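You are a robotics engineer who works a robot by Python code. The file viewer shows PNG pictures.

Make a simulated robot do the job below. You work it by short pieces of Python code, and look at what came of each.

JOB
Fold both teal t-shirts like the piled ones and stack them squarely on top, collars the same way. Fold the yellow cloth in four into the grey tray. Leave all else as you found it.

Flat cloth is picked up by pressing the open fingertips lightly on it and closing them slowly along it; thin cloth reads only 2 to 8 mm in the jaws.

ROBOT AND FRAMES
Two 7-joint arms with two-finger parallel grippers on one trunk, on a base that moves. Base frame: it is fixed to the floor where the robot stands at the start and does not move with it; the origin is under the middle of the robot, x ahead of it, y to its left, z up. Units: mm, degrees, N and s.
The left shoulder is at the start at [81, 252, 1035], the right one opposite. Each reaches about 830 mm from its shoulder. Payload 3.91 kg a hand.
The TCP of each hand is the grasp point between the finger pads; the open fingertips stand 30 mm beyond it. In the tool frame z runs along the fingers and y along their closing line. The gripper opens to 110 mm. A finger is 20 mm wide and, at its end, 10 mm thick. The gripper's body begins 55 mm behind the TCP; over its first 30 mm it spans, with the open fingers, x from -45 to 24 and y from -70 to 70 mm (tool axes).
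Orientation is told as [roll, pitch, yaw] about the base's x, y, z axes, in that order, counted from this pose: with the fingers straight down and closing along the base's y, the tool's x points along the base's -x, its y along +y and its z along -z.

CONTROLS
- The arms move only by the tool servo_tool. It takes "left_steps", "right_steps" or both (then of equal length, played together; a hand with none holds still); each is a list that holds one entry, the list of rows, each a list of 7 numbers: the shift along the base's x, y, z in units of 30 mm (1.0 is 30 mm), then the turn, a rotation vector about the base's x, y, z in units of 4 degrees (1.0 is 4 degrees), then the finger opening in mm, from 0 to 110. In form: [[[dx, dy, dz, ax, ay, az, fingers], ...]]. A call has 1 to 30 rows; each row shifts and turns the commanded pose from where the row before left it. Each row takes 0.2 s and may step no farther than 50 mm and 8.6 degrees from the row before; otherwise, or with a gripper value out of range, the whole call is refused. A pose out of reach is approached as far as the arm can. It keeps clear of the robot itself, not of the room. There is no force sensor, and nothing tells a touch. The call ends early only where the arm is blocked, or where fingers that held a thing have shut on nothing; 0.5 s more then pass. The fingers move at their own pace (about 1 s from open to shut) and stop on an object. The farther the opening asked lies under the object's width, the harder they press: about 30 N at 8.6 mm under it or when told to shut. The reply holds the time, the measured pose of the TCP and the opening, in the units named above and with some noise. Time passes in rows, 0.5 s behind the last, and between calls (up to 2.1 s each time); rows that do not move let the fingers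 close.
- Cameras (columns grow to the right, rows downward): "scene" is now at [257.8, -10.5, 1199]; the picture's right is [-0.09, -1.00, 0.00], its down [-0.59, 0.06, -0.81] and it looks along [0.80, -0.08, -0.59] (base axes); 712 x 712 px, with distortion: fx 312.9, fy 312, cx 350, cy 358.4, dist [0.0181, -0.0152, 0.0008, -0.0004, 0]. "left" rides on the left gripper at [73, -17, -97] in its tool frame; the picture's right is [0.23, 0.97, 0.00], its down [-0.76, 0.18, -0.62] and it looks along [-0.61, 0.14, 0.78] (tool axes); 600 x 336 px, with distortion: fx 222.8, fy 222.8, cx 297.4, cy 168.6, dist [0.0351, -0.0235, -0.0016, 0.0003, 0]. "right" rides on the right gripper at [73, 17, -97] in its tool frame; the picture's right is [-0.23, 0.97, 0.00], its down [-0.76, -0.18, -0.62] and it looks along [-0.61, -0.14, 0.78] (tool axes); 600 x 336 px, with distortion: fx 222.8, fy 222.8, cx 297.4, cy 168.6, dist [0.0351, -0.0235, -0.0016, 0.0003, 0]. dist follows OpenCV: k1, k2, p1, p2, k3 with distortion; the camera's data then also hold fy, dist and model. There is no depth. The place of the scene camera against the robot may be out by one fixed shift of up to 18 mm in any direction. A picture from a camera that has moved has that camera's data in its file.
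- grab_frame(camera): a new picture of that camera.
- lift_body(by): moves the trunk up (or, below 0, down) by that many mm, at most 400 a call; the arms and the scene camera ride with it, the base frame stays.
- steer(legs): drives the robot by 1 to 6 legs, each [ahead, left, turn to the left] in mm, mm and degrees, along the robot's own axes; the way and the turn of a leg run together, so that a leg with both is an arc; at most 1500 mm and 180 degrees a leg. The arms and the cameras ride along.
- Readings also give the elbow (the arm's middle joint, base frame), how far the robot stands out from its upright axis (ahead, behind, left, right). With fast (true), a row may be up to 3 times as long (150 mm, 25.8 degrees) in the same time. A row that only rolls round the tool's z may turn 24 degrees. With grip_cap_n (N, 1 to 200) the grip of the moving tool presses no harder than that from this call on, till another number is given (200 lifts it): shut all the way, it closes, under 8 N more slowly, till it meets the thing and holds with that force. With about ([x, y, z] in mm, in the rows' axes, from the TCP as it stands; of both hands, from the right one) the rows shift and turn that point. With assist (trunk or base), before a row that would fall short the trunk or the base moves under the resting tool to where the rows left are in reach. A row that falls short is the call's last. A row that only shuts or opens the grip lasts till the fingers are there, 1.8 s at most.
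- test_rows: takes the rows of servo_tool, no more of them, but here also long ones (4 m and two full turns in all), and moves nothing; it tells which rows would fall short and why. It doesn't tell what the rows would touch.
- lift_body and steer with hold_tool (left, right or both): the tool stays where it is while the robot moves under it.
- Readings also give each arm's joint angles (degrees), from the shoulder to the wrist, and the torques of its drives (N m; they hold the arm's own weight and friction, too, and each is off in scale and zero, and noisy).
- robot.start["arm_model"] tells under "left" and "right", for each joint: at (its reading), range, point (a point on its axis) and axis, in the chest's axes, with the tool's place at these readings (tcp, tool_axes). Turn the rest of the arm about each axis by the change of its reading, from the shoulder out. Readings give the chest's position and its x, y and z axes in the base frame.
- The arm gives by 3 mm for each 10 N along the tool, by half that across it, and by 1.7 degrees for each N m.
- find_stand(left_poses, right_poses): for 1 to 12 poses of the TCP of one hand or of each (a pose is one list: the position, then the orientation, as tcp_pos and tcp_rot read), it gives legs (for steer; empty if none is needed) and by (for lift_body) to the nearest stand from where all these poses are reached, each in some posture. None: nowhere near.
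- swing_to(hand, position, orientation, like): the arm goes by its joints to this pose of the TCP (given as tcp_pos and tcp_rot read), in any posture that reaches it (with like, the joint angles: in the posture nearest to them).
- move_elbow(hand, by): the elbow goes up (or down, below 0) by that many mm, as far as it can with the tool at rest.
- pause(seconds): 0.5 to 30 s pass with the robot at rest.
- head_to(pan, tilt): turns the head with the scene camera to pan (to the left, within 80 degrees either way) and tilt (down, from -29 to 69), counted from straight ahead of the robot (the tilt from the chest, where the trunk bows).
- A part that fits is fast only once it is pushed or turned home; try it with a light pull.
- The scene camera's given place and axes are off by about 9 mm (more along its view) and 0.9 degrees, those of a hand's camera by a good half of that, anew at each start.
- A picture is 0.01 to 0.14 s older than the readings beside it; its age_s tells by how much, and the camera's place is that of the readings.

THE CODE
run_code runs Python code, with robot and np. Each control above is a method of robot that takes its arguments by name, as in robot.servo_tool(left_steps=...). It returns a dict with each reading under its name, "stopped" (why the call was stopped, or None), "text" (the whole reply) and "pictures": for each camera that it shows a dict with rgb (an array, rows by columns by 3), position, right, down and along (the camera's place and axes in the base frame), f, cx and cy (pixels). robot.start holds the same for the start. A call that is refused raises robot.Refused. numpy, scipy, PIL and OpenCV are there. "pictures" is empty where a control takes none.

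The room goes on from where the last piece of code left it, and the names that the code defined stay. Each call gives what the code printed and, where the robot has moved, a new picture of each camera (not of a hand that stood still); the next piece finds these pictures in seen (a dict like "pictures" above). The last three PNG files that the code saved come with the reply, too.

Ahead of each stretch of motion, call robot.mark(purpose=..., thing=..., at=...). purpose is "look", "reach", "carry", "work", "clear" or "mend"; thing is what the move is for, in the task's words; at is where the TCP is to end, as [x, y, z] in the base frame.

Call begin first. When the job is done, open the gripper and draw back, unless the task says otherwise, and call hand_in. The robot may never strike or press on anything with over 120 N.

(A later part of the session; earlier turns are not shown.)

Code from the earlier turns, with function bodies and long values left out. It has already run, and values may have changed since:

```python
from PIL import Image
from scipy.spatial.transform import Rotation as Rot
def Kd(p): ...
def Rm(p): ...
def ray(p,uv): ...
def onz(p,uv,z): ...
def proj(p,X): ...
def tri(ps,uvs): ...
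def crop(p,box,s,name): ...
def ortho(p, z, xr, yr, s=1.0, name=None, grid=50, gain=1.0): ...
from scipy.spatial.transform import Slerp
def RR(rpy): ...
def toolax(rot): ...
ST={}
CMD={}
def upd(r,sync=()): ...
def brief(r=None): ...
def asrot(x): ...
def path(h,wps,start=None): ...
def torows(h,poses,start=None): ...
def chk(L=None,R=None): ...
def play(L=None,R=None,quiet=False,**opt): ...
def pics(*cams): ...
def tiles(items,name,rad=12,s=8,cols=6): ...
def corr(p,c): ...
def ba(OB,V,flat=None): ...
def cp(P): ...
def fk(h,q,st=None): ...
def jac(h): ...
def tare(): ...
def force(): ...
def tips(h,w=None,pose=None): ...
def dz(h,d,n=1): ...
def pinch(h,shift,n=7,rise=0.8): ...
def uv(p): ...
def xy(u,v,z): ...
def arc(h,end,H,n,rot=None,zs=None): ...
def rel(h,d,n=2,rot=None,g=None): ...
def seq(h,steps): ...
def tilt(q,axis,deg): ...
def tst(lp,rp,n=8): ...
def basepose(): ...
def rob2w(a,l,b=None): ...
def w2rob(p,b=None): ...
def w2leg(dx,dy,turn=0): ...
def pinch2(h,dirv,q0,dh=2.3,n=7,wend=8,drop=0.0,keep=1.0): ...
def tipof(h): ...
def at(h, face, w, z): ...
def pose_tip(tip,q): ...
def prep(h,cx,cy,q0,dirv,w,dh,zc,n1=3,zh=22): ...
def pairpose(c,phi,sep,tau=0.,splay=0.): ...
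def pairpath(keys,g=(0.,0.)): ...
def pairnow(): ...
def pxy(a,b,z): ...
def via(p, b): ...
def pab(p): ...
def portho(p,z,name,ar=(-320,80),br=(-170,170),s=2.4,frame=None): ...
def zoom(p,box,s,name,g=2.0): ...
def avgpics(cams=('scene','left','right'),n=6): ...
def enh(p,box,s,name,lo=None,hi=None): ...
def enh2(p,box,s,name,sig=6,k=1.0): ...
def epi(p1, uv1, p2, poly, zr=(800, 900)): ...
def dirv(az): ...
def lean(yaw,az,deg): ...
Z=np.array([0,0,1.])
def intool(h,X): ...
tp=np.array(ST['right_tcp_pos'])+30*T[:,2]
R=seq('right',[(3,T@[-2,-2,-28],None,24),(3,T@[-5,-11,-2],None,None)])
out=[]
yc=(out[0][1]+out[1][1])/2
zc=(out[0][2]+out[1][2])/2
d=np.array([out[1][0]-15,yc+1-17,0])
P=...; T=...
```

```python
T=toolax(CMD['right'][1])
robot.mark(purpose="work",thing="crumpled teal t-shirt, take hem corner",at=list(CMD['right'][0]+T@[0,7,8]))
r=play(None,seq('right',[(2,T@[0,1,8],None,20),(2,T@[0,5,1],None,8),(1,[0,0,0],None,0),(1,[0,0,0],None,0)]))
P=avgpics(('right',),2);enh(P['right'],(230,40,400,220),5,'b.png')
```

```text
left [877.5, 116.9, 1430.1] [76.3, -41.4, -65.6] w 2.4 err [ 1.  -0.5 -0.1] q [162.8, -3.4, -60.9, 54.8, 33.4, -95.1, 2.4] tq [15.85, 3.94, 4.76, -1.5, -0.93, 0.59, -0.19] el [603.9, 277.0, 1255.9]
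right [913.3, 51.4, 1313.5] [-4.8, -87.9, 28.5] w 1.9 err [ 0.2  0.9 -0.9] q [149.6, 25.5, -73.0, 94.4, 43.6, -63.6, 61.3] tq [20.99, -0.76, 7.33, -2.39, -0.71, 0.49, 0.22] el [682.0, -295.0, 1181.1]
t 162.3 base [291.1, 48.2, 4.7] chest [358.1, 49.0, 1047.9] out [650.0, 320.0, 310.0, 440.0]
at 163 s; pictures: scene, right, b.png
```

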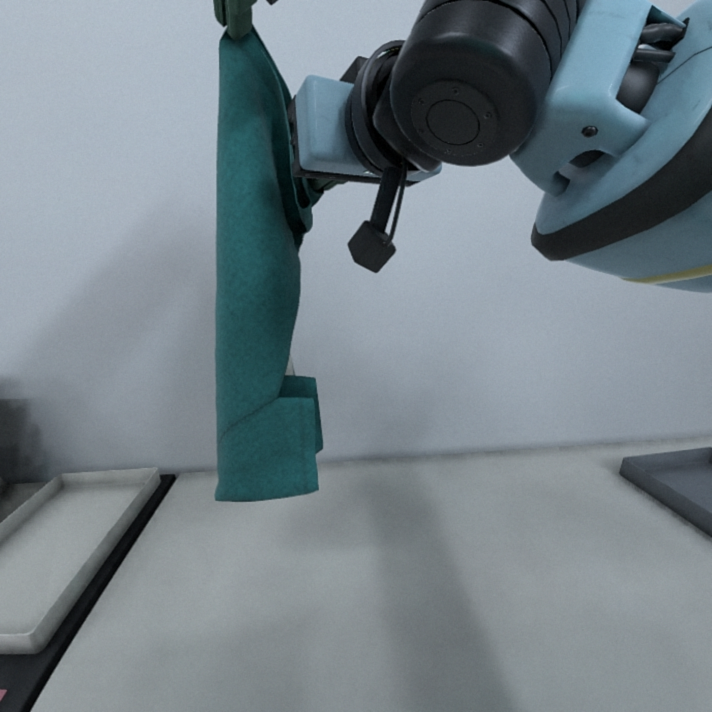

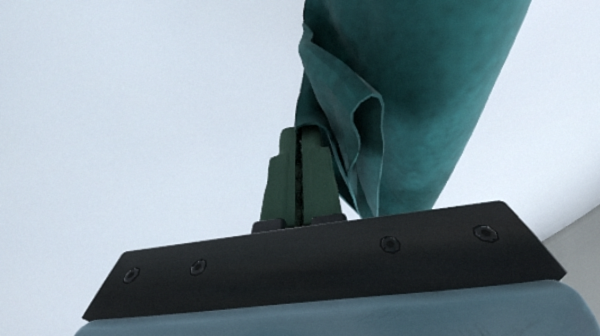

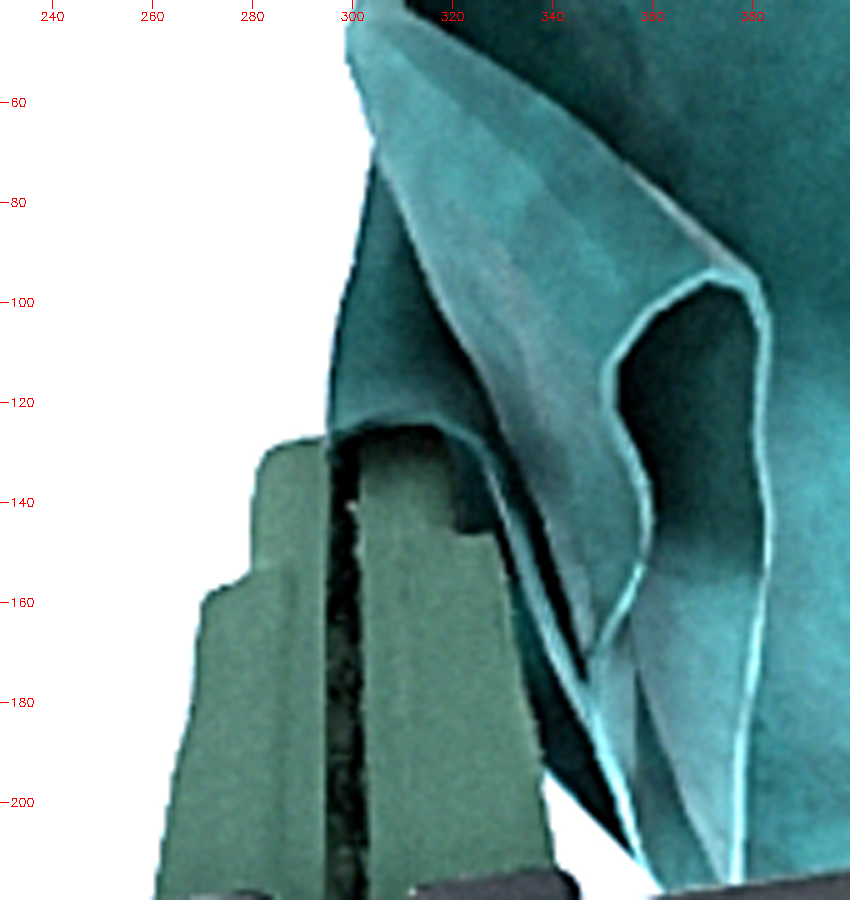

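```python
ql=tilt(CMD['left'][1],Z,-55); qr=lean(22+90,22,72)
qlm=tilt(CMD['left'][1],Z,-25); qrm=Slerp([0,1],Rot.concatenate([CMD['right'][1],qr]))(0.4)
L=path('left',[(5,pose_tip([903,105,1400],qlm),qlm,None),(7,pose_tip([895,55,1335],ql),ql,None)])
R=path('right',[(5,pose_tip([915,5,1345],qrm),qrm,None),(7,pose_tip([895,-25,1425],qr),qr,None)])
print([round(float(np.linalg.norm((a[0]+30*toolax(a[1])[:,2])-(b[0]+30*toolax(b[1])[:,2])))) for a,b in zip(L,R)])
chk(L,R)
```

```text
[130, 128, 124, 120, 115, 109, 104, 100, 99, 102, 109, 120]
left 12 max step 13.5 max turn 5.0
right 12 max step 16.8 max turn 7.8
every row is in reach
at 163 s; pictures: scene
```

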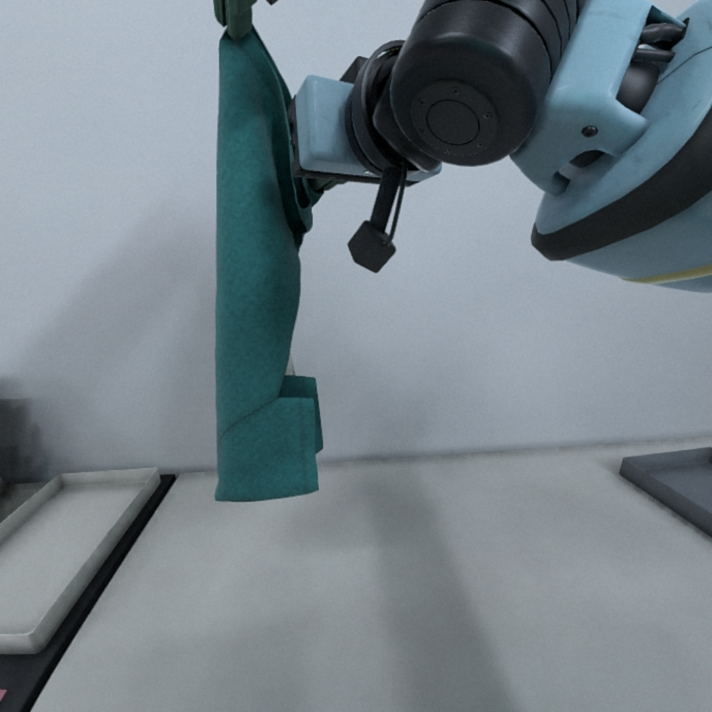

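```python
robot.mark(purpose="work",thing="crumpled teal t-shirt, hand the weight to the corner",at=list(R[-1][0]))
r=play(L,R)
```

```text
left [873.3, 73.3, 1339.7] [77.1, -41.3, -121.4] w 2.4 err [ 0.9 -0.7 -0.5] q [136.6, 12.1, -42.9, 84.4, 61.1, -68.5, -22.0] tq [16.96, 0.11, 6.01, -1.22, -0.28, 0.94, -0.26] el [664.1, 377.9, 1132.9]
right [869.0, -34.9, 1433.9] [-71.9, 0.0, 111.7] w 1.9 err [ 0.5  0.8 -0.4] q [159.2, 20.1, -52.7, 70.8, 63.6, -88.1, -58.0] tq [18.45, -2.03, 4.71, -0.65, -0.56, 0.81, 0.17] el [653.0, -271.0, 1239.0]
t 165.5 base [291.1, 48.2, 4.7] chest [357.9, 48.7, 1049.0] out [610.0, 320.0, 380.0, 430.0]
at 166 s; pictures: scene, right, left
```

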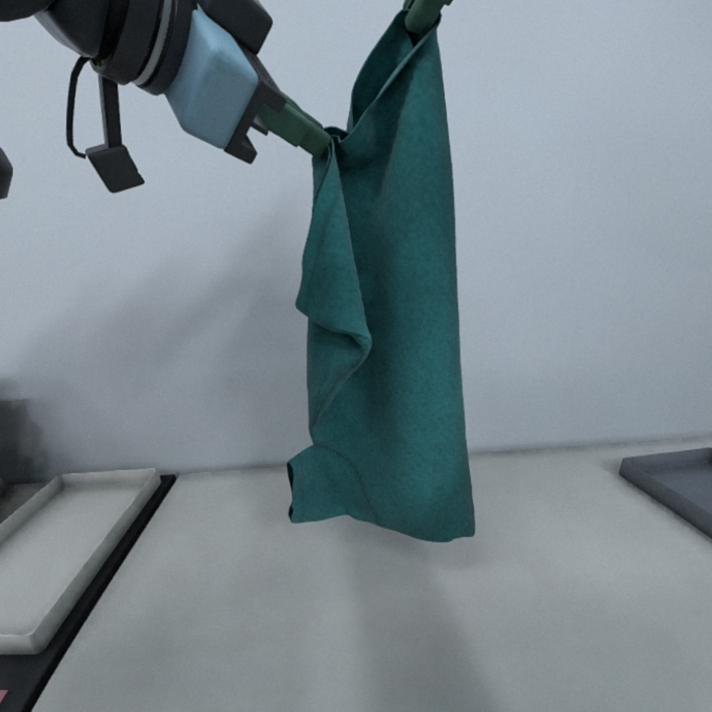

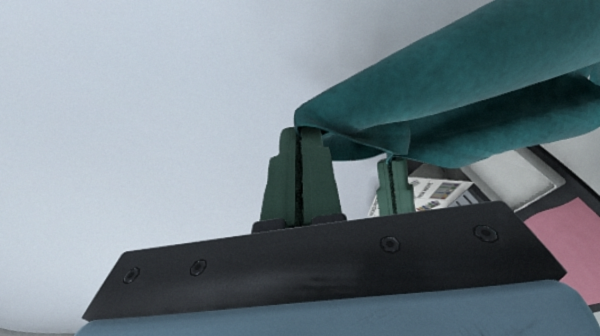

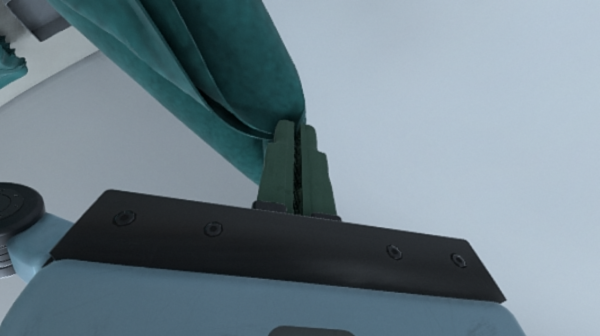

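```python
T=toolax(CMD['left'][1]); q=lean(-48,-48,85)
L=path('left',[(3,CMD['left'][0]+[0,-5,-10],None,30),(3,CMD['left'][0]-55*T[:,2]+[0,0,-25],None,32),(8,pose_tip([815,125,1125],q),q,32)])
chk(L)
robot.mark(purpose="reach",thing="crumpled teal t-shirt, second hem corner",at=[840,80,1125])
r=play(L)
```

```text
left 14 max step 39.6 max turn 5.96
every row is in reach
left [796.1, 146.1, 1127.1] [-0.7, -85.1, -47.5] w 32.8 err [ 1.1 -1.1 -0.5] q [92.5, 29.6, -29.1, 128.2, 55.9, -61.6, 22.8] tq [15.09, 0.95, 5.54, -0.63, -0.25, 0.87, -0.3] el [607.0, 475.0, 906.1]
right [869.0, -34.6, 1433.7] [-72.0, -0.1, 111.7] w 1.9 err [ 0.5  1.1 -0.6] q [159.3, 20.1, -52.7, 70.7, 63.6, -88.0, -57.9] tq [19.52, -1.82, 4.58, -0.29, -0.58, 0.94, 0.19] el [653.0, -271.0, 1239.0]
t 172.3 base [291.1, 48.2, 4.7] chest [357.9, 48.8, 1048.5] out [600.0, 320.0, 480.0, 430.0]
at 173 s; pictures: scene, left
```

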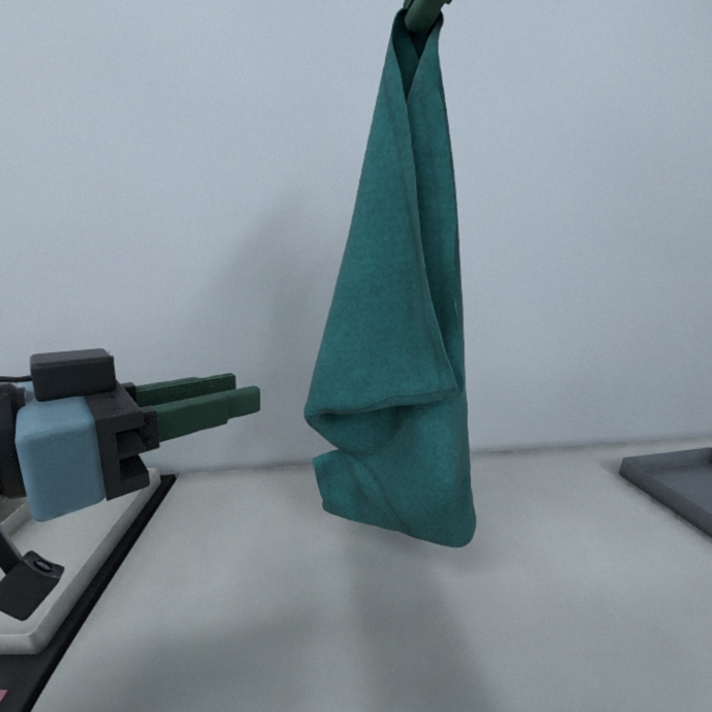

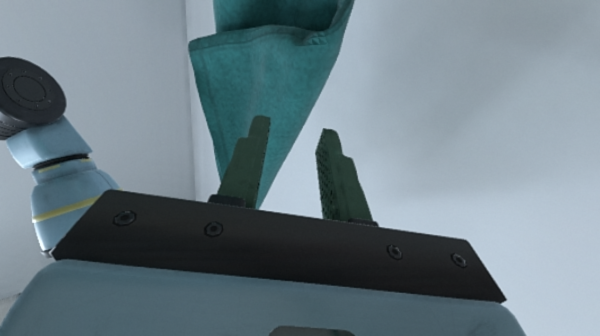

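```python
P=avgpics(n=3)
enh(P['scene'],(290,300,490,470),5,'a.png');enh(P['left'],(170,0,380,120),5,'b.png');enh(P['right'],(260,0,600,220),3,'c.png')
for n,a,b in [('corner',(457,389),(189,42)),('crease',(305,414),(335,38))]:
    X,e=tri([P['scene'],P['left']],[a,b]); print(n,X.round(1),np.round(e[0],1))
```

```text
corner [ 828.8  -65.9 1113.1] 4.2
crease [ 883.4   83.5 1068.9] 0.0
at 175 s; pictures: a.png, b.png, c.png
```

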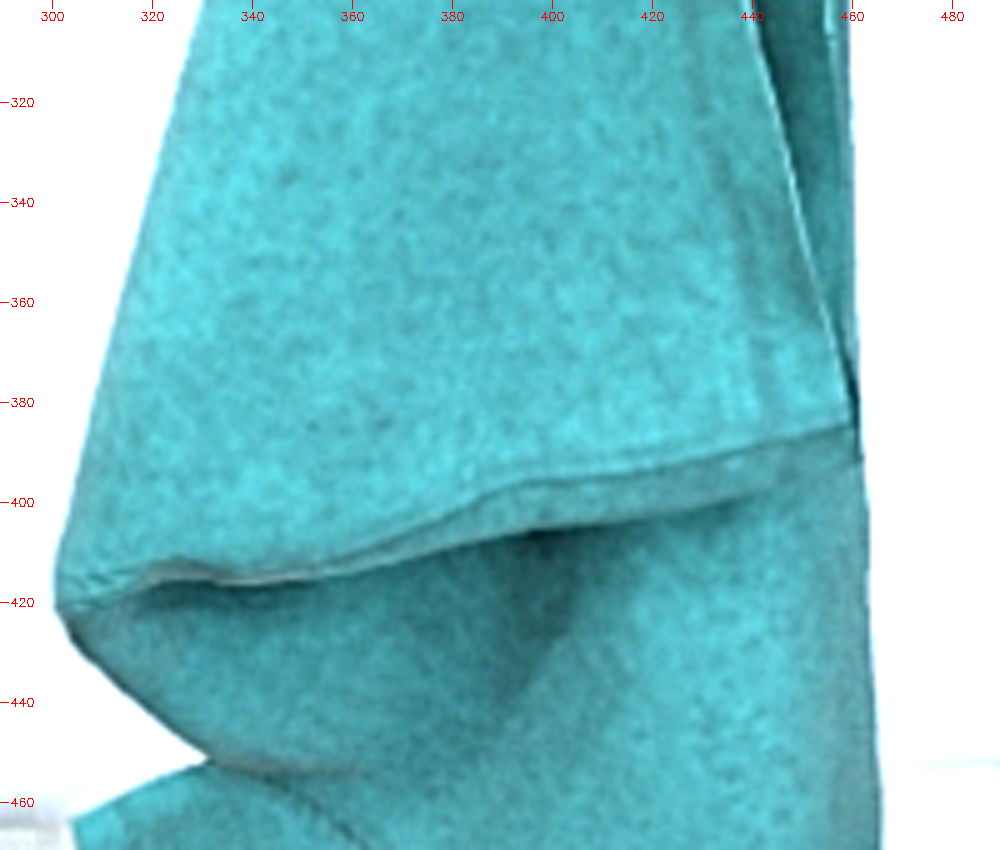

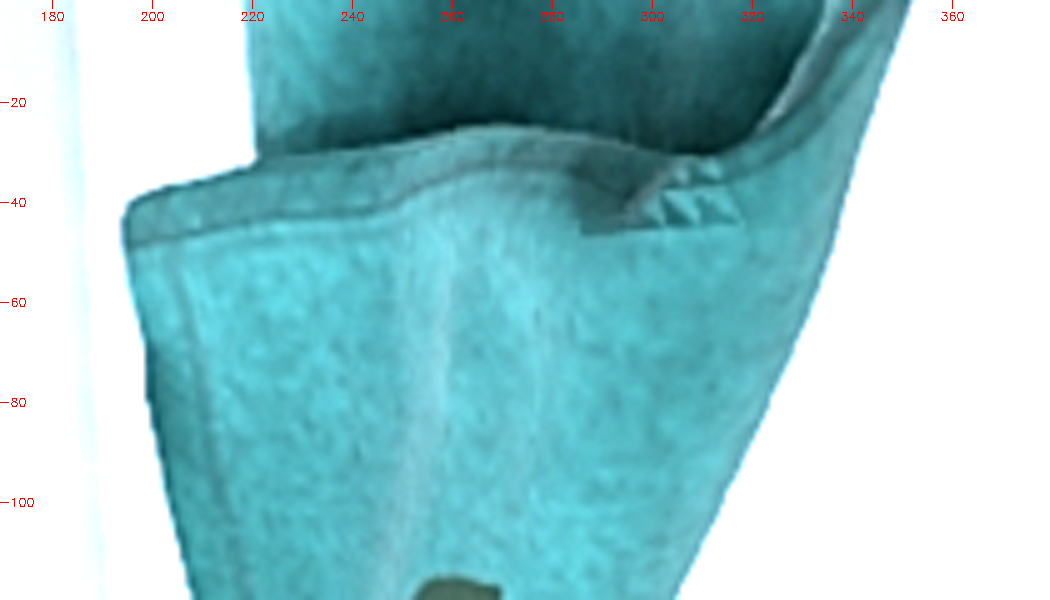

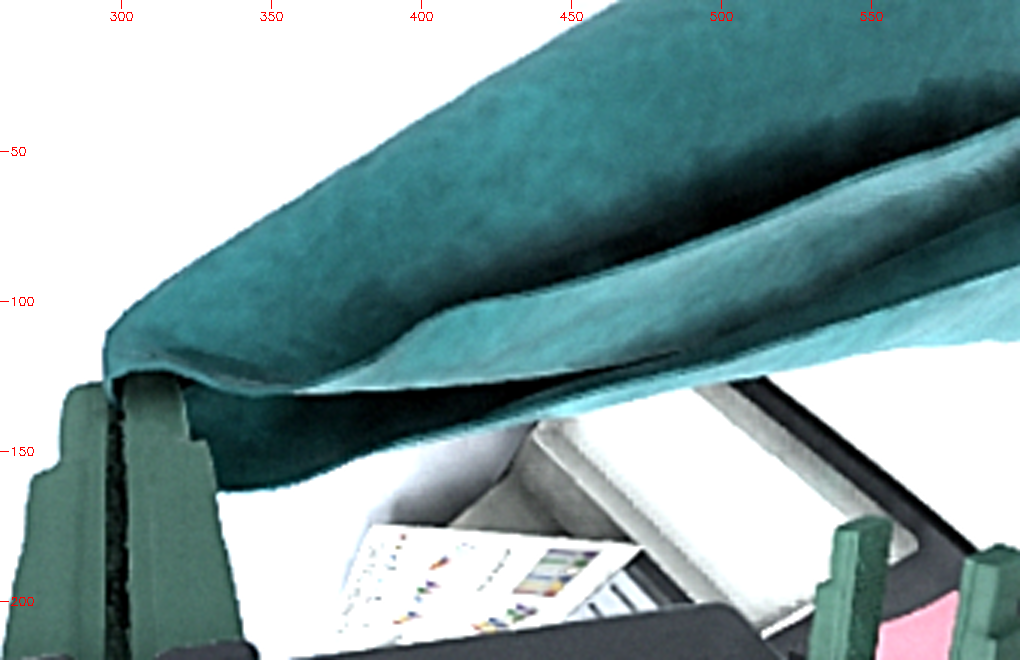

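```python
r=robot.lift_body(by=200,hold_tool='both'); upd(r,('left','right')); brief(r); print(ST['chest axes'],ST['trunk travel left (down, up)'],ST['head pan, tilt'])
```

```text
left [796.7, 146.5, 1126.5] [-1.1, -84.8, -47.0] w 32.8 err [0. 0. 0.] q [50.0, 36.6, -43.4, 115.4, 52.2, -28.2, 4.0] tq [14.16, 2.17, 7.62, 3.58, -0.1, 0.97, -0.17] el [465.9, 492.9, 1039.9]
right [869.5, -34.9, 1431.9] [-71.9, -0.2, 111.7] w 1.9 err [0. 0. 0.] q [115.9, 35.2, -64.7, 100.5, 54.1, -72.6, -40.5] tq [22.35, -2.6, 7.83, -1.12, -0.77, 0.69, 0.15] el [621.8, -351.9, 1328.9]
t 178.4 base [291.1, 48.2, 4.7] chest [292.3, 43.3, 1248.3] out [600.0, 280.0, 510.0, 500.0]
[[0.9768, 0.0827, -0.1976], [-0.0843, 0.9964, 0.0], [0.1969, 0.0167, 0.9803]] [-498.0, 16.0] [-8.1, 18.0]
at 179 s; pictures: scene
```

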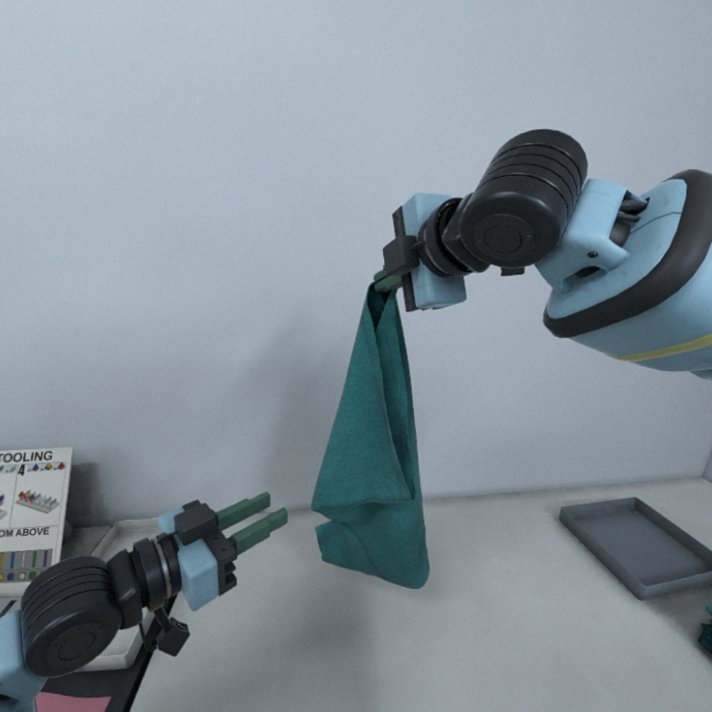

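```python
qa=lean(100,15,42);qb=lean(22,20,25)
R=path('right',[(5,pose_tip([865,-40,1410],qa),qa,None),(12,pose_tip([835,-45,1395],qb),qb,None)])
chk(None,R)
robot.mark(purpose="work",thing="crumpled teal t-shirt, turn its free corner to the left hand",at=list(R[-1][0]))
r=play(None,R)
r=robot.head_to(pan=-6,tilt=40);upd(r)
```

```text
right 17 max step 6.3 max turn 6.68
every row is in reach
left [796.7, 146.3, 1127.6] [-0.4, -84.8, -47.8] w 32.8 err [ 0.  -0.2  1.1] q [49.8, 36.6, -43.6, 115.2, 52.3, -28.0, 3.8] tq [14.2, 2.08, 6.77, 3.16, 0.1, 1.01, -0.26] el [464.8, 492.9, 1040.8]
right [822.2, -49.3, 1423.1] [-1.2, -25.1, 22.7] w 1.9 err [-0.9  0.   0.9] q [130.8, 22.7, -72.5, 70.6, 92.5, -105.3, 33.5] tq [21.9, -1.18, 6.11, -1.06, -0.21, 0.38, 0.19] el [611.0, -285.1, 1411.0]
t 182.9 base [291.1, 48.2, 4.7] chest [291.4, 43.0, 1249.5] out [550.0, 280.0, 510.0, 430.0]
at 185 s; pictures: scene, right
```

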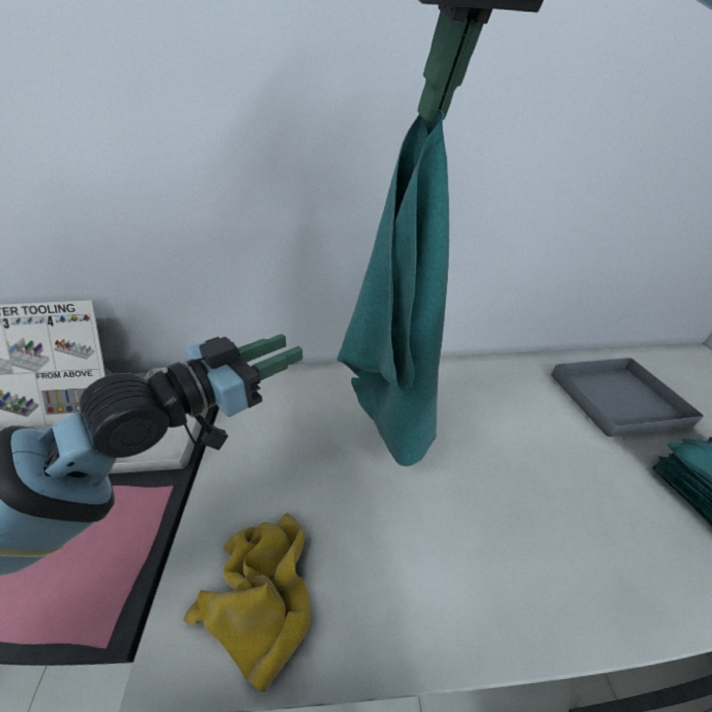

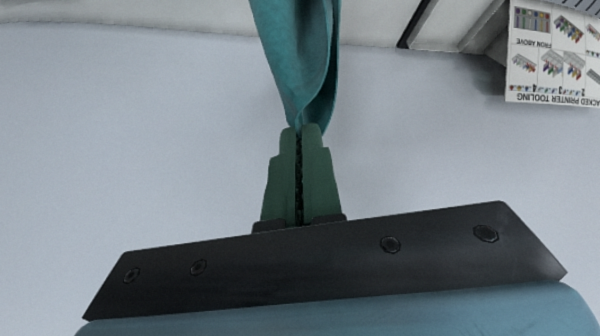

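```python
P=avgpics(('scene','left'),3)
enh(P['scene'],(320,260,470,470),5,'a.png');enh(P['left'],(60,0,400,200),3,'b.png')
```

```text
at 188 s; pictures: a.png, b.png
```

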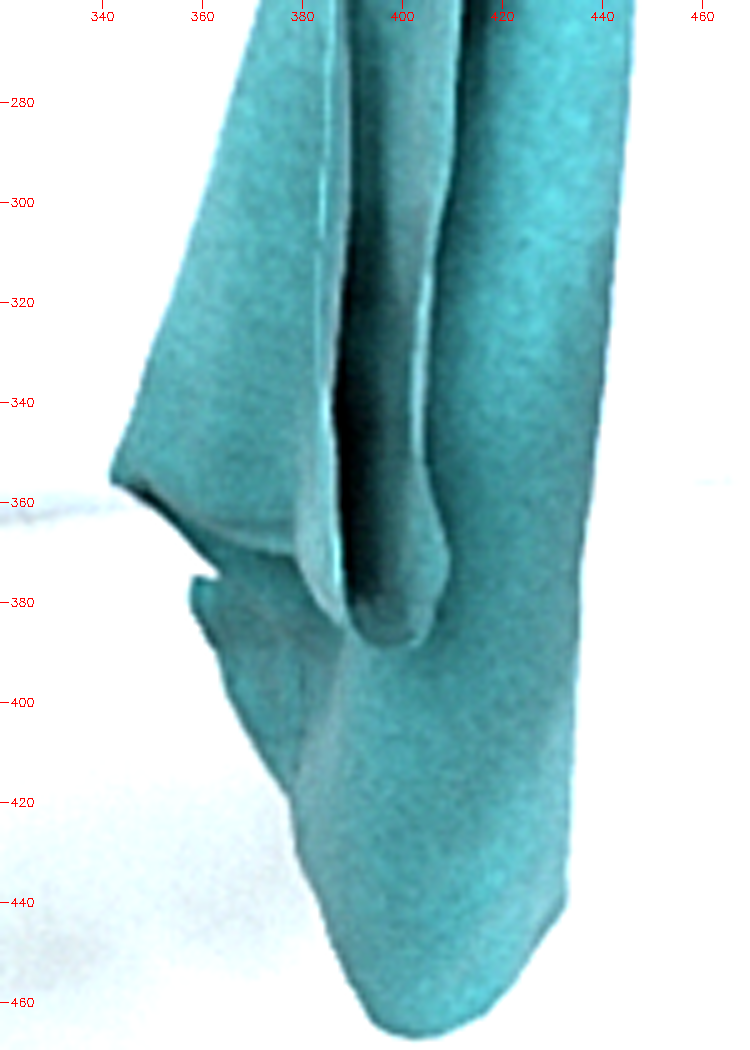

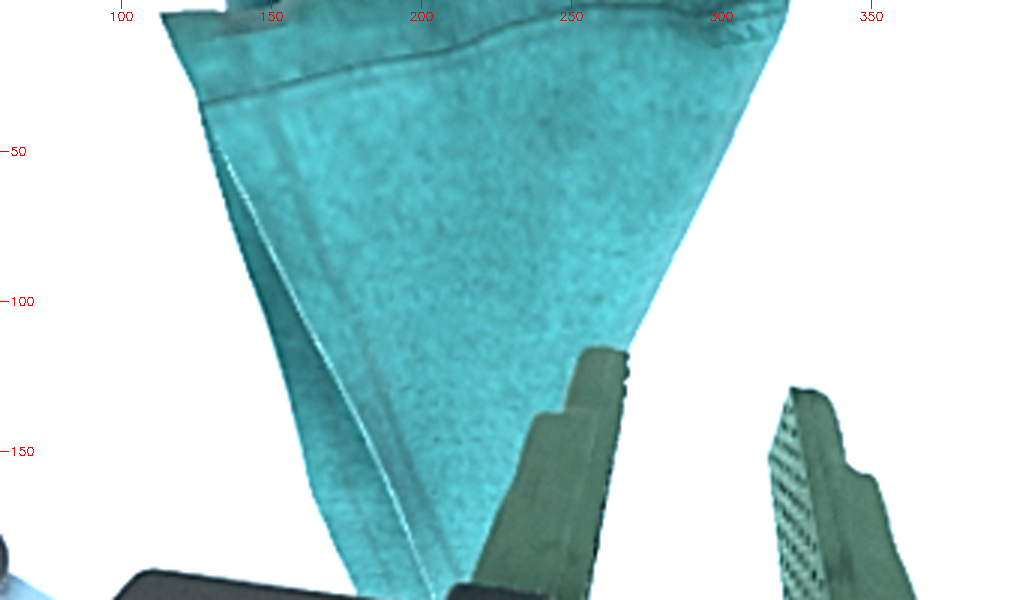

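```python
X0,e=tri([P['scene'],P['left']],[(398,389),(113.5,4)]);print(X0.round(1),e)
X1,e=tri([P['scene'],P['left']],[(388,382),(126,33)]);print(X1.round(1),e)
X2,e=tri([P['scene'],P['left']],[(342,354),(322,3)]);print(X2.round(1),e)
def epi2(p1,uv1,p2,poly,dr=(60,500)):
    poly=np.array(poly,float); pts=np.vstack([np.linspace(a,b,60) for a,b in zip(poly[:-1],poly[1:])]); r_=ray(p1,uv1)[0]
    ds=np.arange(*dr,1.);X=np.array(p1['position'])+ds[:,None]*r_; uv=proj(p2,X)
    d=np.linalg.norm(uv[:,None]-pts[None],axis=2).min(1); i=d.argmin(); return X[i].round(1),round(d[i],1),uv[i].round()
for q in [(150,28),(175,22),(208,17),(245,3)]: print(q,epi2(P['left'],q,P['scene'],[(388,383),(381,374),(378,365),(362,365),(345,356)]))
for q in [(140,65),(165,115)]: print(q,epi2(P['left'],q,P['scene'],[(388,382),(386,340),(384,300),(386,260)]))
print('right layer',epi2(P['left'],(150,113),P['scene'],[(406,385),(409,370),(404,345),(408,300),(411,260)]))
```

```text
[ 758.3  -29.3 1084.9] [1.1211724350272054, 1.121172435027214]
[ 759.4  -13.6 1100.1] [0.21815559840196214, 0.21815559840188659]
[ 891.9   53.8 1047.8] [0.16434473294590782, 0.16434473294598037]
(150, 28) (array([ 775.1,   -9.7, 1094.1]), np.float64(0.1), array([384., 378.]))
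(175, 22) (array([ 792.9,   -7.1, 1086.9]), np.float64(0.1), array([381., 373.]))
(208, 17) (array([ 819.4,   -5.6, 1078.8]), np.float64(0.3), array([378., 366.]))
(245, 3) (array([ 841.9,   14.2, 1062.1]), np.float64(0.1), array([365., 365.]))
(140, 65) (array([ 765.2,  -11.8, 1122.2]), np.float64(0.3), array([387., 368.]))
(165, 115) (array([ 778.6,   -8.5, 1165.3]), np.float64(0.3), array([386., 337.]))
right layer (array([ 772.2,  -32.6, 1172.9]), np.float64(0.2), array([405., 335.]))
at 188 s; pictures: none, as the robot has not moved
```

```python
tipc=np.array([779,-24,1090.])
for az in(-5,-12,-20):
    q=lean(az,az,72);tz=toolax(q)[:,2]
    qm=lean(-35,-35,80)
    L=path('left',[(4,pose_tip([745,85,1120],qm),qm,38),(5,pose_tip(tipc-58*tz,q),q,44)])
    L2=path('left',[(4,pose_tip(tipc,q),None,None)],start=L[-1]); print(az);chk(L+L2)
```

```text
-5
left 13 max step 29.7 max turn 6.2
every row is in reach
-12
left 13 max step 26.7 max turn 4.88
every row is in reach
-20
left 13 max step 26.4 max turn 3.48
every row is in reach
at 188 s; pictures: scene
```

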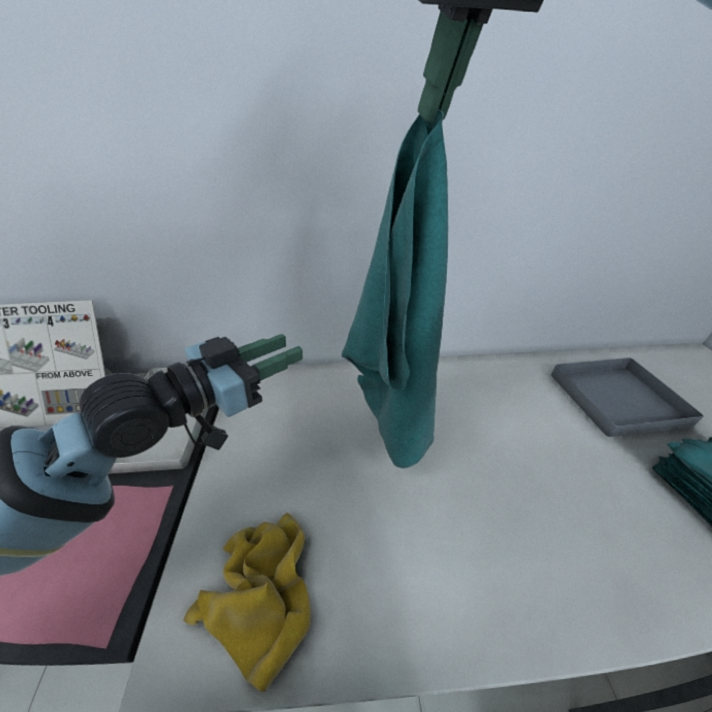

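```python
az=-4;q=lean(az,az,72);tz=toolax(q)[:,2]
L=path('left',[(4,pose_tip([745,85,1120],qm),qm,38),(6,pose_tip(tipc-58*tz,q),q,44)])
robot.mark(purpose="reach",thing="crumpled teal t-shirt, second hem corner",at=list(pose_tip(tipc,q)))
r=play(L)
```

```text
left [695.2, -17.3, 1117.9] [0.5, -72.0, -4.2] w 42.8 err [-0.3  0.9  0.7] q [41.0, -10.8, -64.1, 117.6, -36.7, -95.3, 43.2] tq [9.9, -8.02, 3.45, 4.3, -0.51, 0.69, -0.22] el [468.0, 221.9, 973.9]
right [822.3, -48.2, 1423.5] [-1.4, -25.2, 22.9] w 1.9 err [-0.8  1.1  1.3] q [130.8, 22.6, -72.5, 70.5, 92.5, -105.3, 33.3] tq [22.27, -1.73, 6.04, -1.18, -0.26, 0.33, 0.23] el [611.0, -284.0, 1412.0]
t 190.7 base [291.1, 48.2, 4.7] chest [291.0, 44.1, 1249.8] out [540.0, 280.0, 320.0, 430.0]
at 191 s; pictures: scene, left
```

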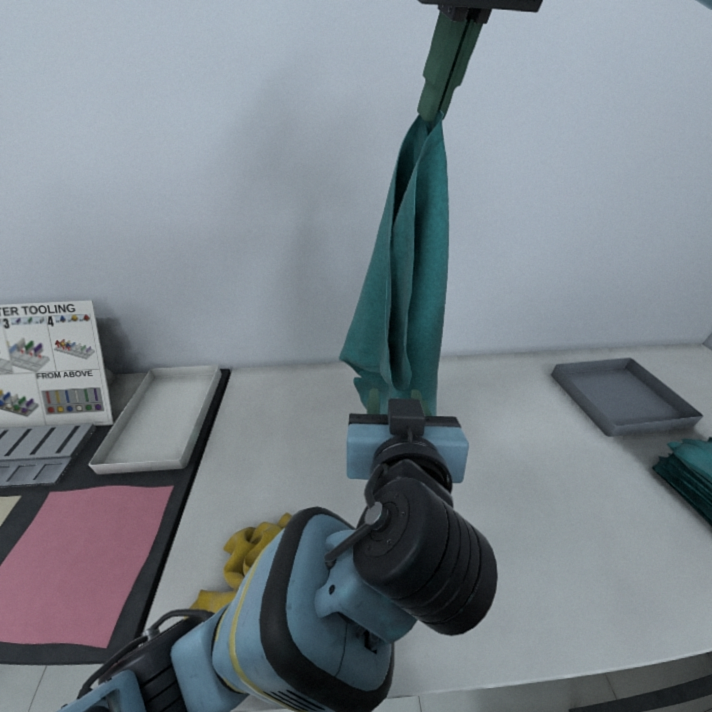

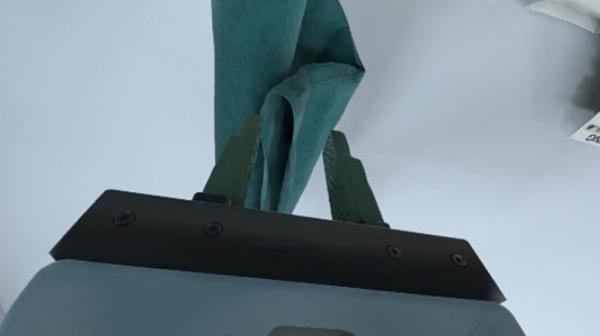

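```python
P=avgpics(('scene','left'),3)
enh(P['left'],(210,30,400,220),5,'a.png')
print(proj(P['left'],[X0,X1]).round(1),intool('left',X0),intool('left',X1))
```

```text
[[288.3  92. ]
 [303.9 116. ]] [11.7 -8.  40.8] [-2.8  7.8 36.2]
at 192 s; pictures: a.png
```

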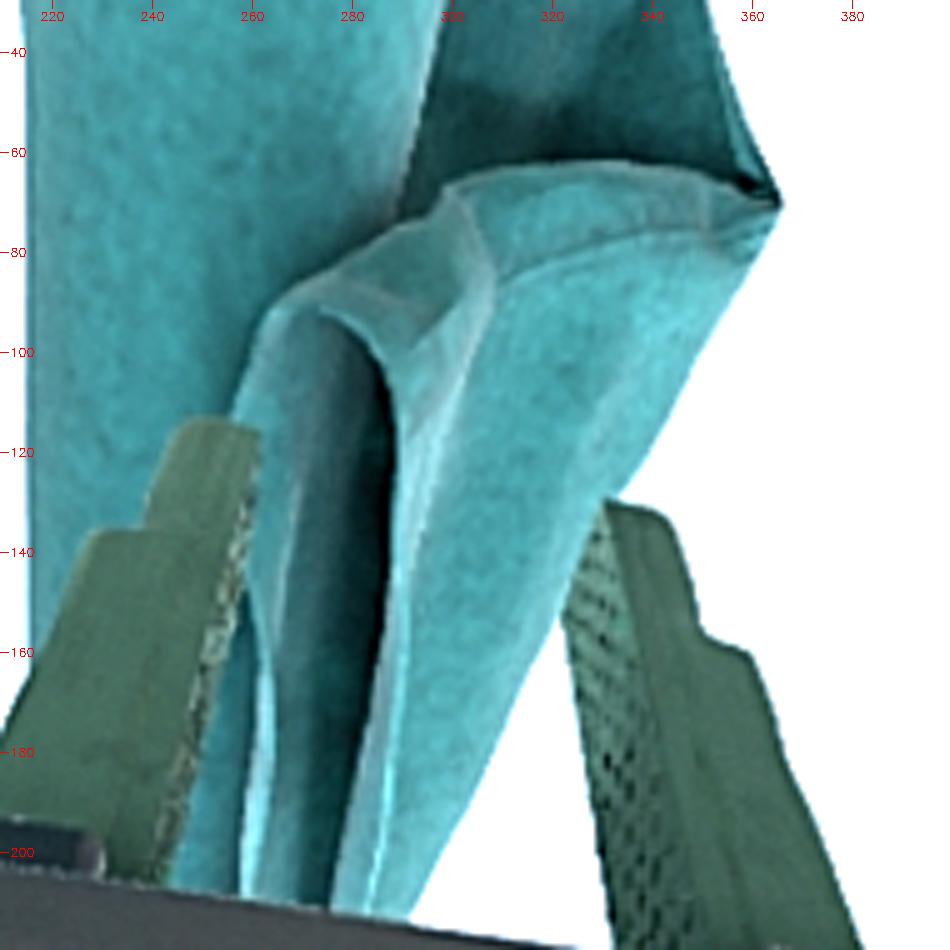

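```python
import inspect
P=avgpics(('left','scene','right'),4)
crop(P['left'],(150,0,450,250),3,'a.png')
enh2(P['left'],(200,0,400,180),5,'b.png')
Image.fromarray(P['scene']['rgb']).save('c.png')
for X in ([758,-30,1085],[779,-33,1090]): print(proj(P['left'],X),intool('left',X))
```

```text
[[287.3332498   91.98738679]] [11.6 -8.7 40.5]
[[283.72433754  96.58686854]] [  0.4 -10.3  59.1]
at 192 s; pictures: a.png, b.png, c.png
```

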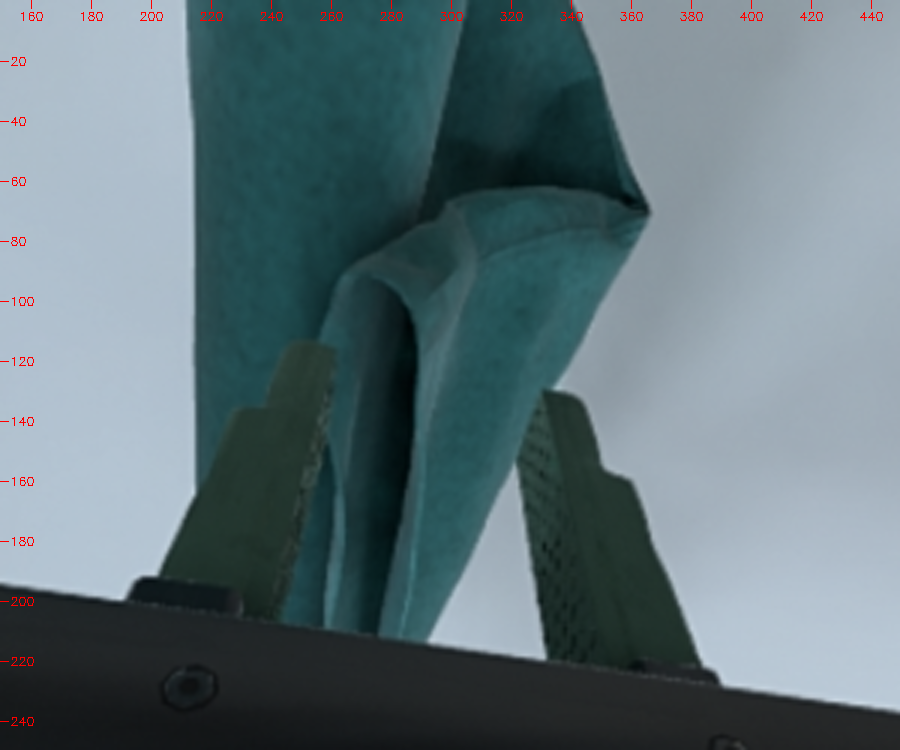

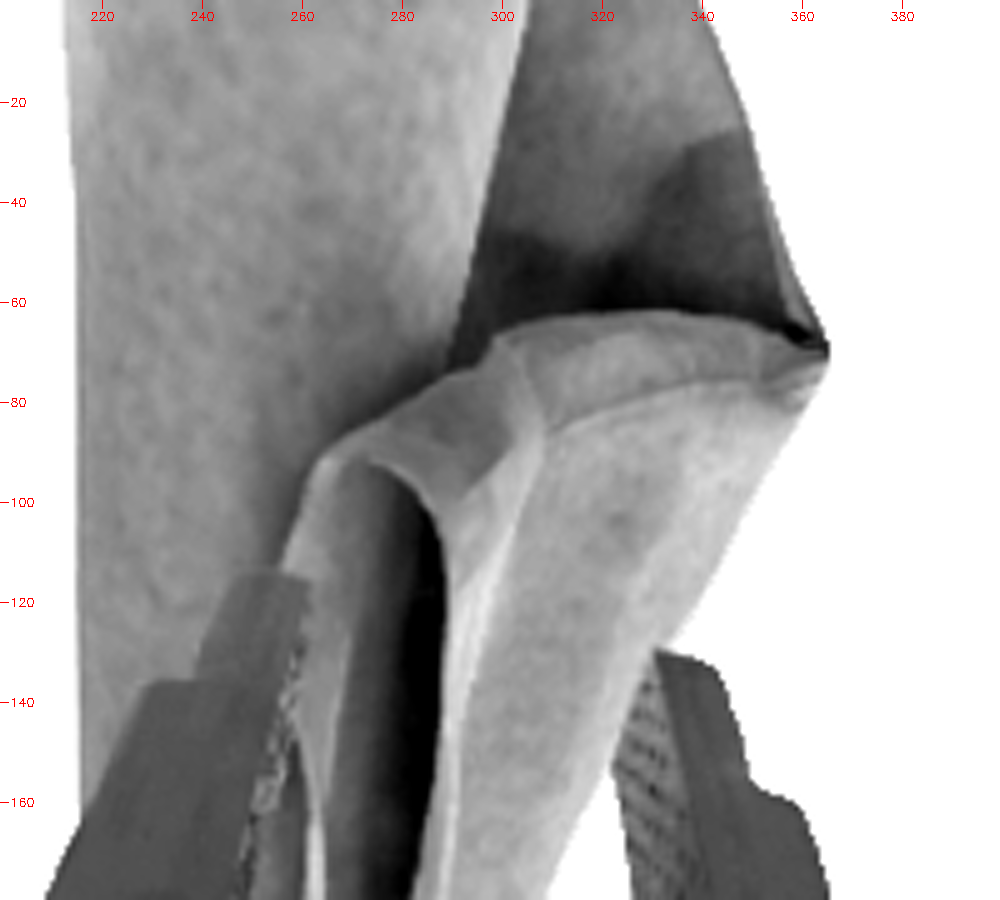

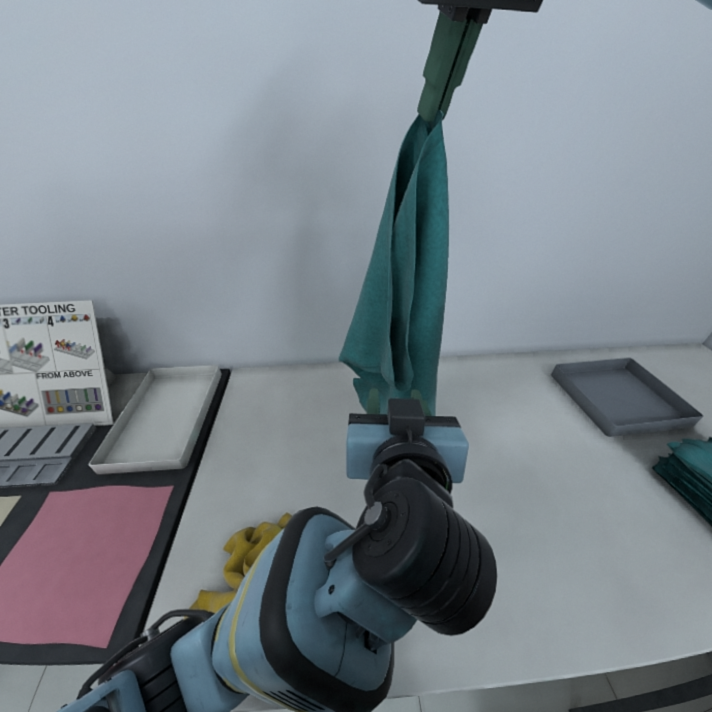

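```python
p=P['left']
T=toolax(RR(ST['left_tcp_rot'])); t0=np.array(ST['left_tcp_pos'])
for uvp in [(275,90),(262,92),(257,110),(289,108),(261,150),(288,150),(300,68),(305,88),(365,70)]:
    d=np.ravel(ray(p,uvp)) if not isinstance(ray(p,uvp),tuple) else np.ravel(ray(p,uvp)[1]); o=np.array(p['position'])
    ol=T.T@(o-t0)-[0,0,30]; dl=T.T@d
    print(uvp,[tuple(np.round(ol+dl*(z-ol[2])/dl[2],0)) for z in (25,40,55,70)])
crop(P['scene'],(320,300,480,460),6,'a.png')
enh2(P['scene'],(320,300,480,460),6,'b.png')
```

```text
(275, 90) [(np.float64(17.0), np.float64(-18.0), np.float64(25.0)), (np.float64(11.0), np.float64(-18.0), np.float64(40.0)), (np.float64(6.0), np.float64(-18.0), np.float64(55.0)), (np.float64(0.0), np.float64(-19.0), np.float64(70.0))]
(262, 92) [(np.float64(13.0), np.float64(-26.0), np.float64(25.0)), (np.float64(8.0), np.float64(-28.0), np.float64(40.0)), (np.float64(2.0), np.float64(-29.0), np.float64(55.0)), (np.float64(-4.0), np.float64(-30.0), np.float64(70.0))]
(257, 110) [(np.float64(-1.0), np.float64(-28.0), np.float64(25.0)), (np.float64(-8.0), np.float64(-30.0), np.float64(40.0)), (np.float64(-15.0), np.float64(-31.0), np.float64(55.0)), (np.float64(-22.0), np.float64(-32.0), np.float64(70.0))]
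(289, 108) [(np.float64(6.0), np.float64(-6.0), np.float64(25.0)), (np.float64(-0.0), np.float64(-5.0), np.float64(40.0)), (np.float64(-7.0), np.float64(-4.0), np.float64(55.0)), (np.float64(-14.0), np.float64(-3.0), np.float64(70.0))]
(261, 150) [(np.float64(-35.0), np.float64(-21.0), np.float64(25.0)), (np.float64(-46.0), np.float64(-22.0), np.float64(40.0)), (np.float64(-56.0), np.float64(-23.0), np.float64(55.0)), (np.float64(-67.0), np.float64(-23.0), np.float64(70.0))]
(288, 150) [(np.float64(-30.0), np.float64(1.0), np.float64(25.0)), (np.float64(-40.0), np.float64(2.0), np.float64(40.0)), (np.float64(-50.0), np.float64(4.0), np.float64(55.0)), (np.float64(-60.0), np.float64(5.0), np.float64(70.0))]
(300, 68) [(np.float64(34.0), np.float64(-4.0), np.float64(25.0)), (np.float64(31.0), np.float64(-3.0), np.float64(40.0)), (np.float64(27.0), np.float64(-2.0), np.float64(55.0)), (np.float64(23.0), np.float64(-1.0), np.float64(70.0))]
(305, 88) [(np.float64(23.0), np.float64(2.0), np.float64(25.0)), (np.float64(18.0), np.float64(4.0), np.float64(40.0)), (np.float64(13.0), np.float64(5.0), np.float64(55.0)), (np.float64(8.0), np.float64(7.0), np.float64(70.0))]
(365, 70) [(np.float64(42.0), np.float64(38.0), np.float64(25.0)), (np.float64(39.0), np.float64(43.0), np.float64(40.0)), (np.float64(36.0), np.float64(48.0), np.float64(55.0)), (np.float64(33.0), np.float64(53.0), np.float64(70.0))]
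at 192 s; pictures: a.png, b.png
```

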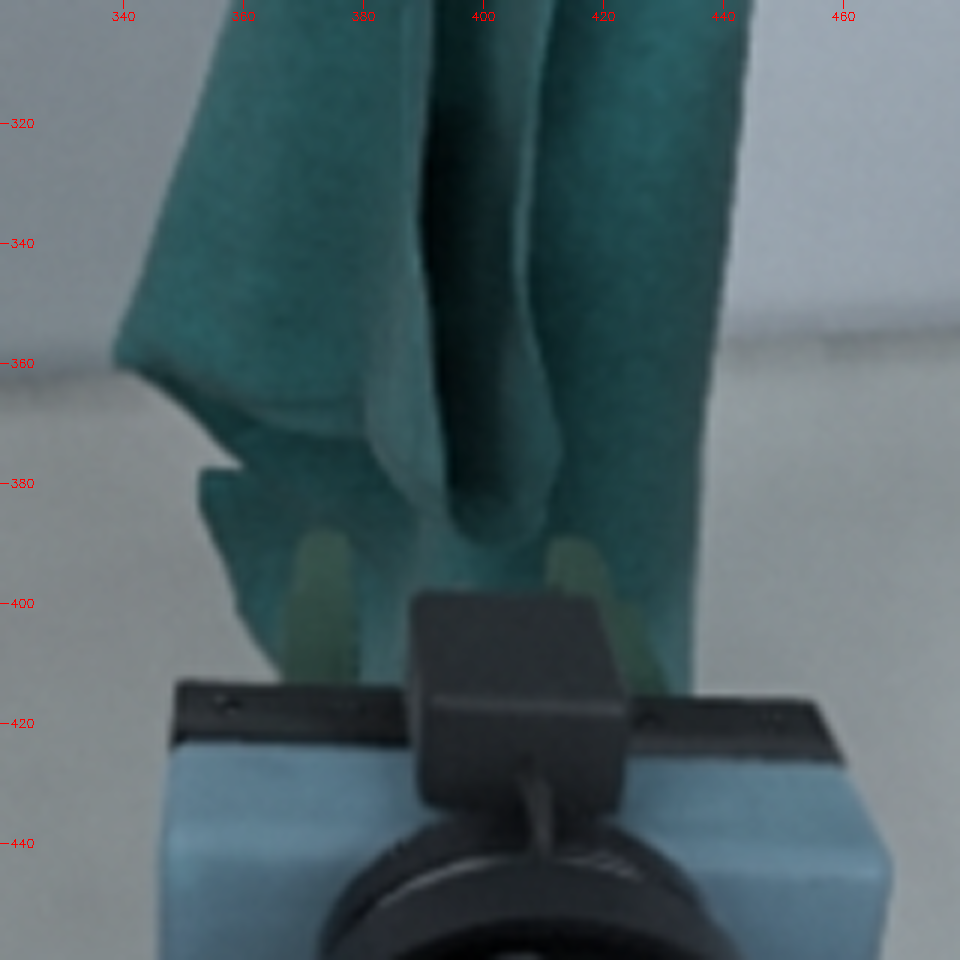

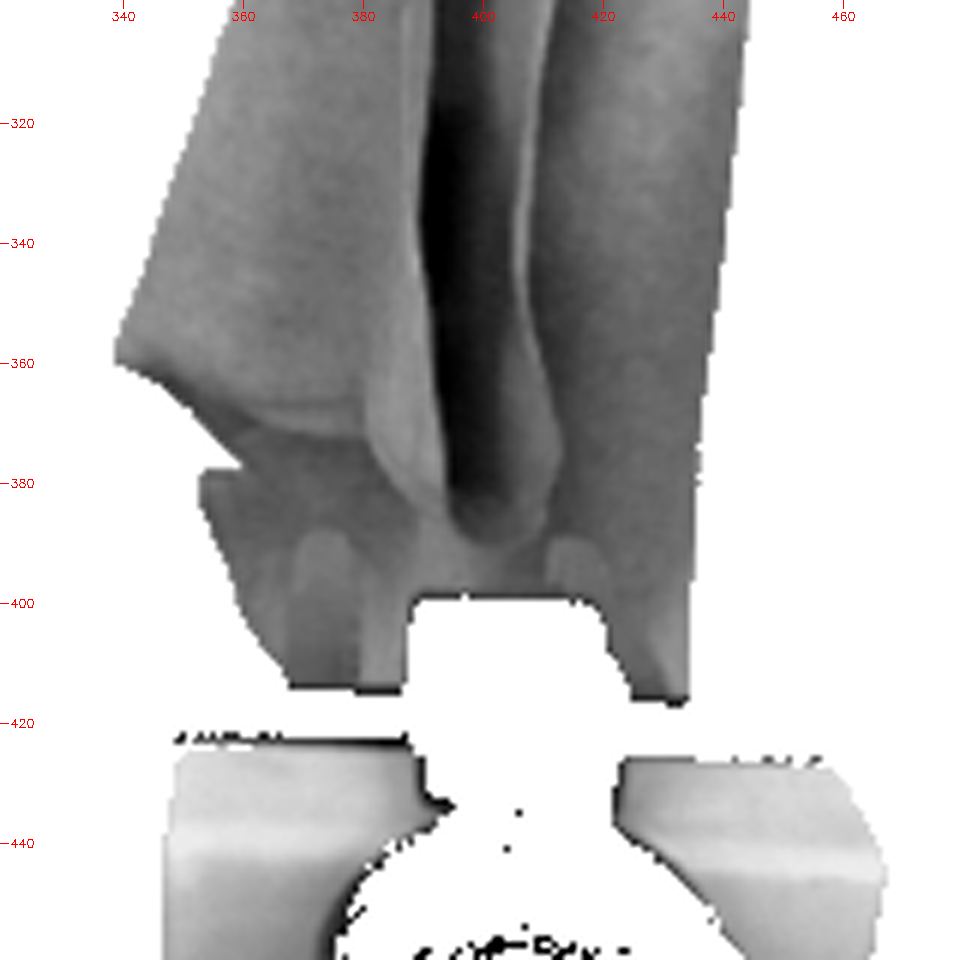

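```python
for a,b in [((400,390),(274,91)),((339,359),(365,70)),((381,371),(305,88)),((410,386),(262,92))]:
    r=tri([P['scene'],P['left']],[a,b]) if len(inspect.signature(tri).parameters)==2 else tri(P['scene'],a,P['left'],b)
    print(r); X=r[0] if isinstance(r,tuple) else r
    print(intool('left',X))
```

```text
(array([ 756.85424602,  -35.88003648, 1085.80438849]), [4.1778879335403385, 4.177887933540429])
[ 11.1 -14.6  39.6]
(array([ 883.65821226,   58.21315971, 1043.52719156]), [1.5763434667964287, 1.5763434667963043])
[ 14.4  87.4 167.2]
(array([ 807.62289541,  -12.32678348, 1078.96845616]), [3.172027261390616, 3.1720272613906264])
[ 2.5 12.2 88.4]
(array([ 761.21081516,  -48.01088497, 1089.03010152]), [1.4372847501063781, 1.4372847501063986])
[  6.4 -26.4  43.4]
at 192 s; pictures: none, as the robot has not moved
```

```python
q=CMD['left'][1]; T=toolax(q); p0=CMD['left'][0]
p1=p0+T@np.array([0,-14,20]); p2=p0+T@np.array([0,-14,61])
robot.mark(purpose='reach',thing='second teal t-shirt (other hem corner)',at=[float(v) for v in p2])
L=path('left',[(2,p1,None,50),(3,p2,None,None)])
play(L)
P=avgpics(('left','scene'),3)
crop(P['left'],(150,0,450,250),3,'a.png')
enh2(P['left'],(200,20,400,200),5,'b.png')
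crop(P['scene'],(320,300,480,460),6,'c.png')
```

```text
left [752.3, -35.6, 1099.2] [0.6, -72.1, -4.5] w 49.8 err [-0.1  0.6  0.9] q [45.2, -11.5, -61.1, 105.4, -32.6, -86.8, 48.0] tq [11.22, -8.08, 3.55, 5.52, -0.65, 0.48, -0.23] el [488.9, 221.0, 988.9]
right [822.3, -49.1, 1423.4] [-1.3, -25.2, 22.8] w 1.9 err [-0.8  0.2  1.2] q [130.8, 22.6, -72.5, 70.5, 92.5, -105.3, 33.3] tq [22.22, -1.74, 6.19, -1.24, -0.2, 0.39, 0.24] el [611.0, -284.0, 1412.0]
t 193.2 base [291.1, 48.2, 4.7] chest [290.5, 43.1, 1249.8] out [540.0, 280.0, 320.0, 430.0]
at 194 s; pictures: scene, left, a.png, b.png, c.png
```

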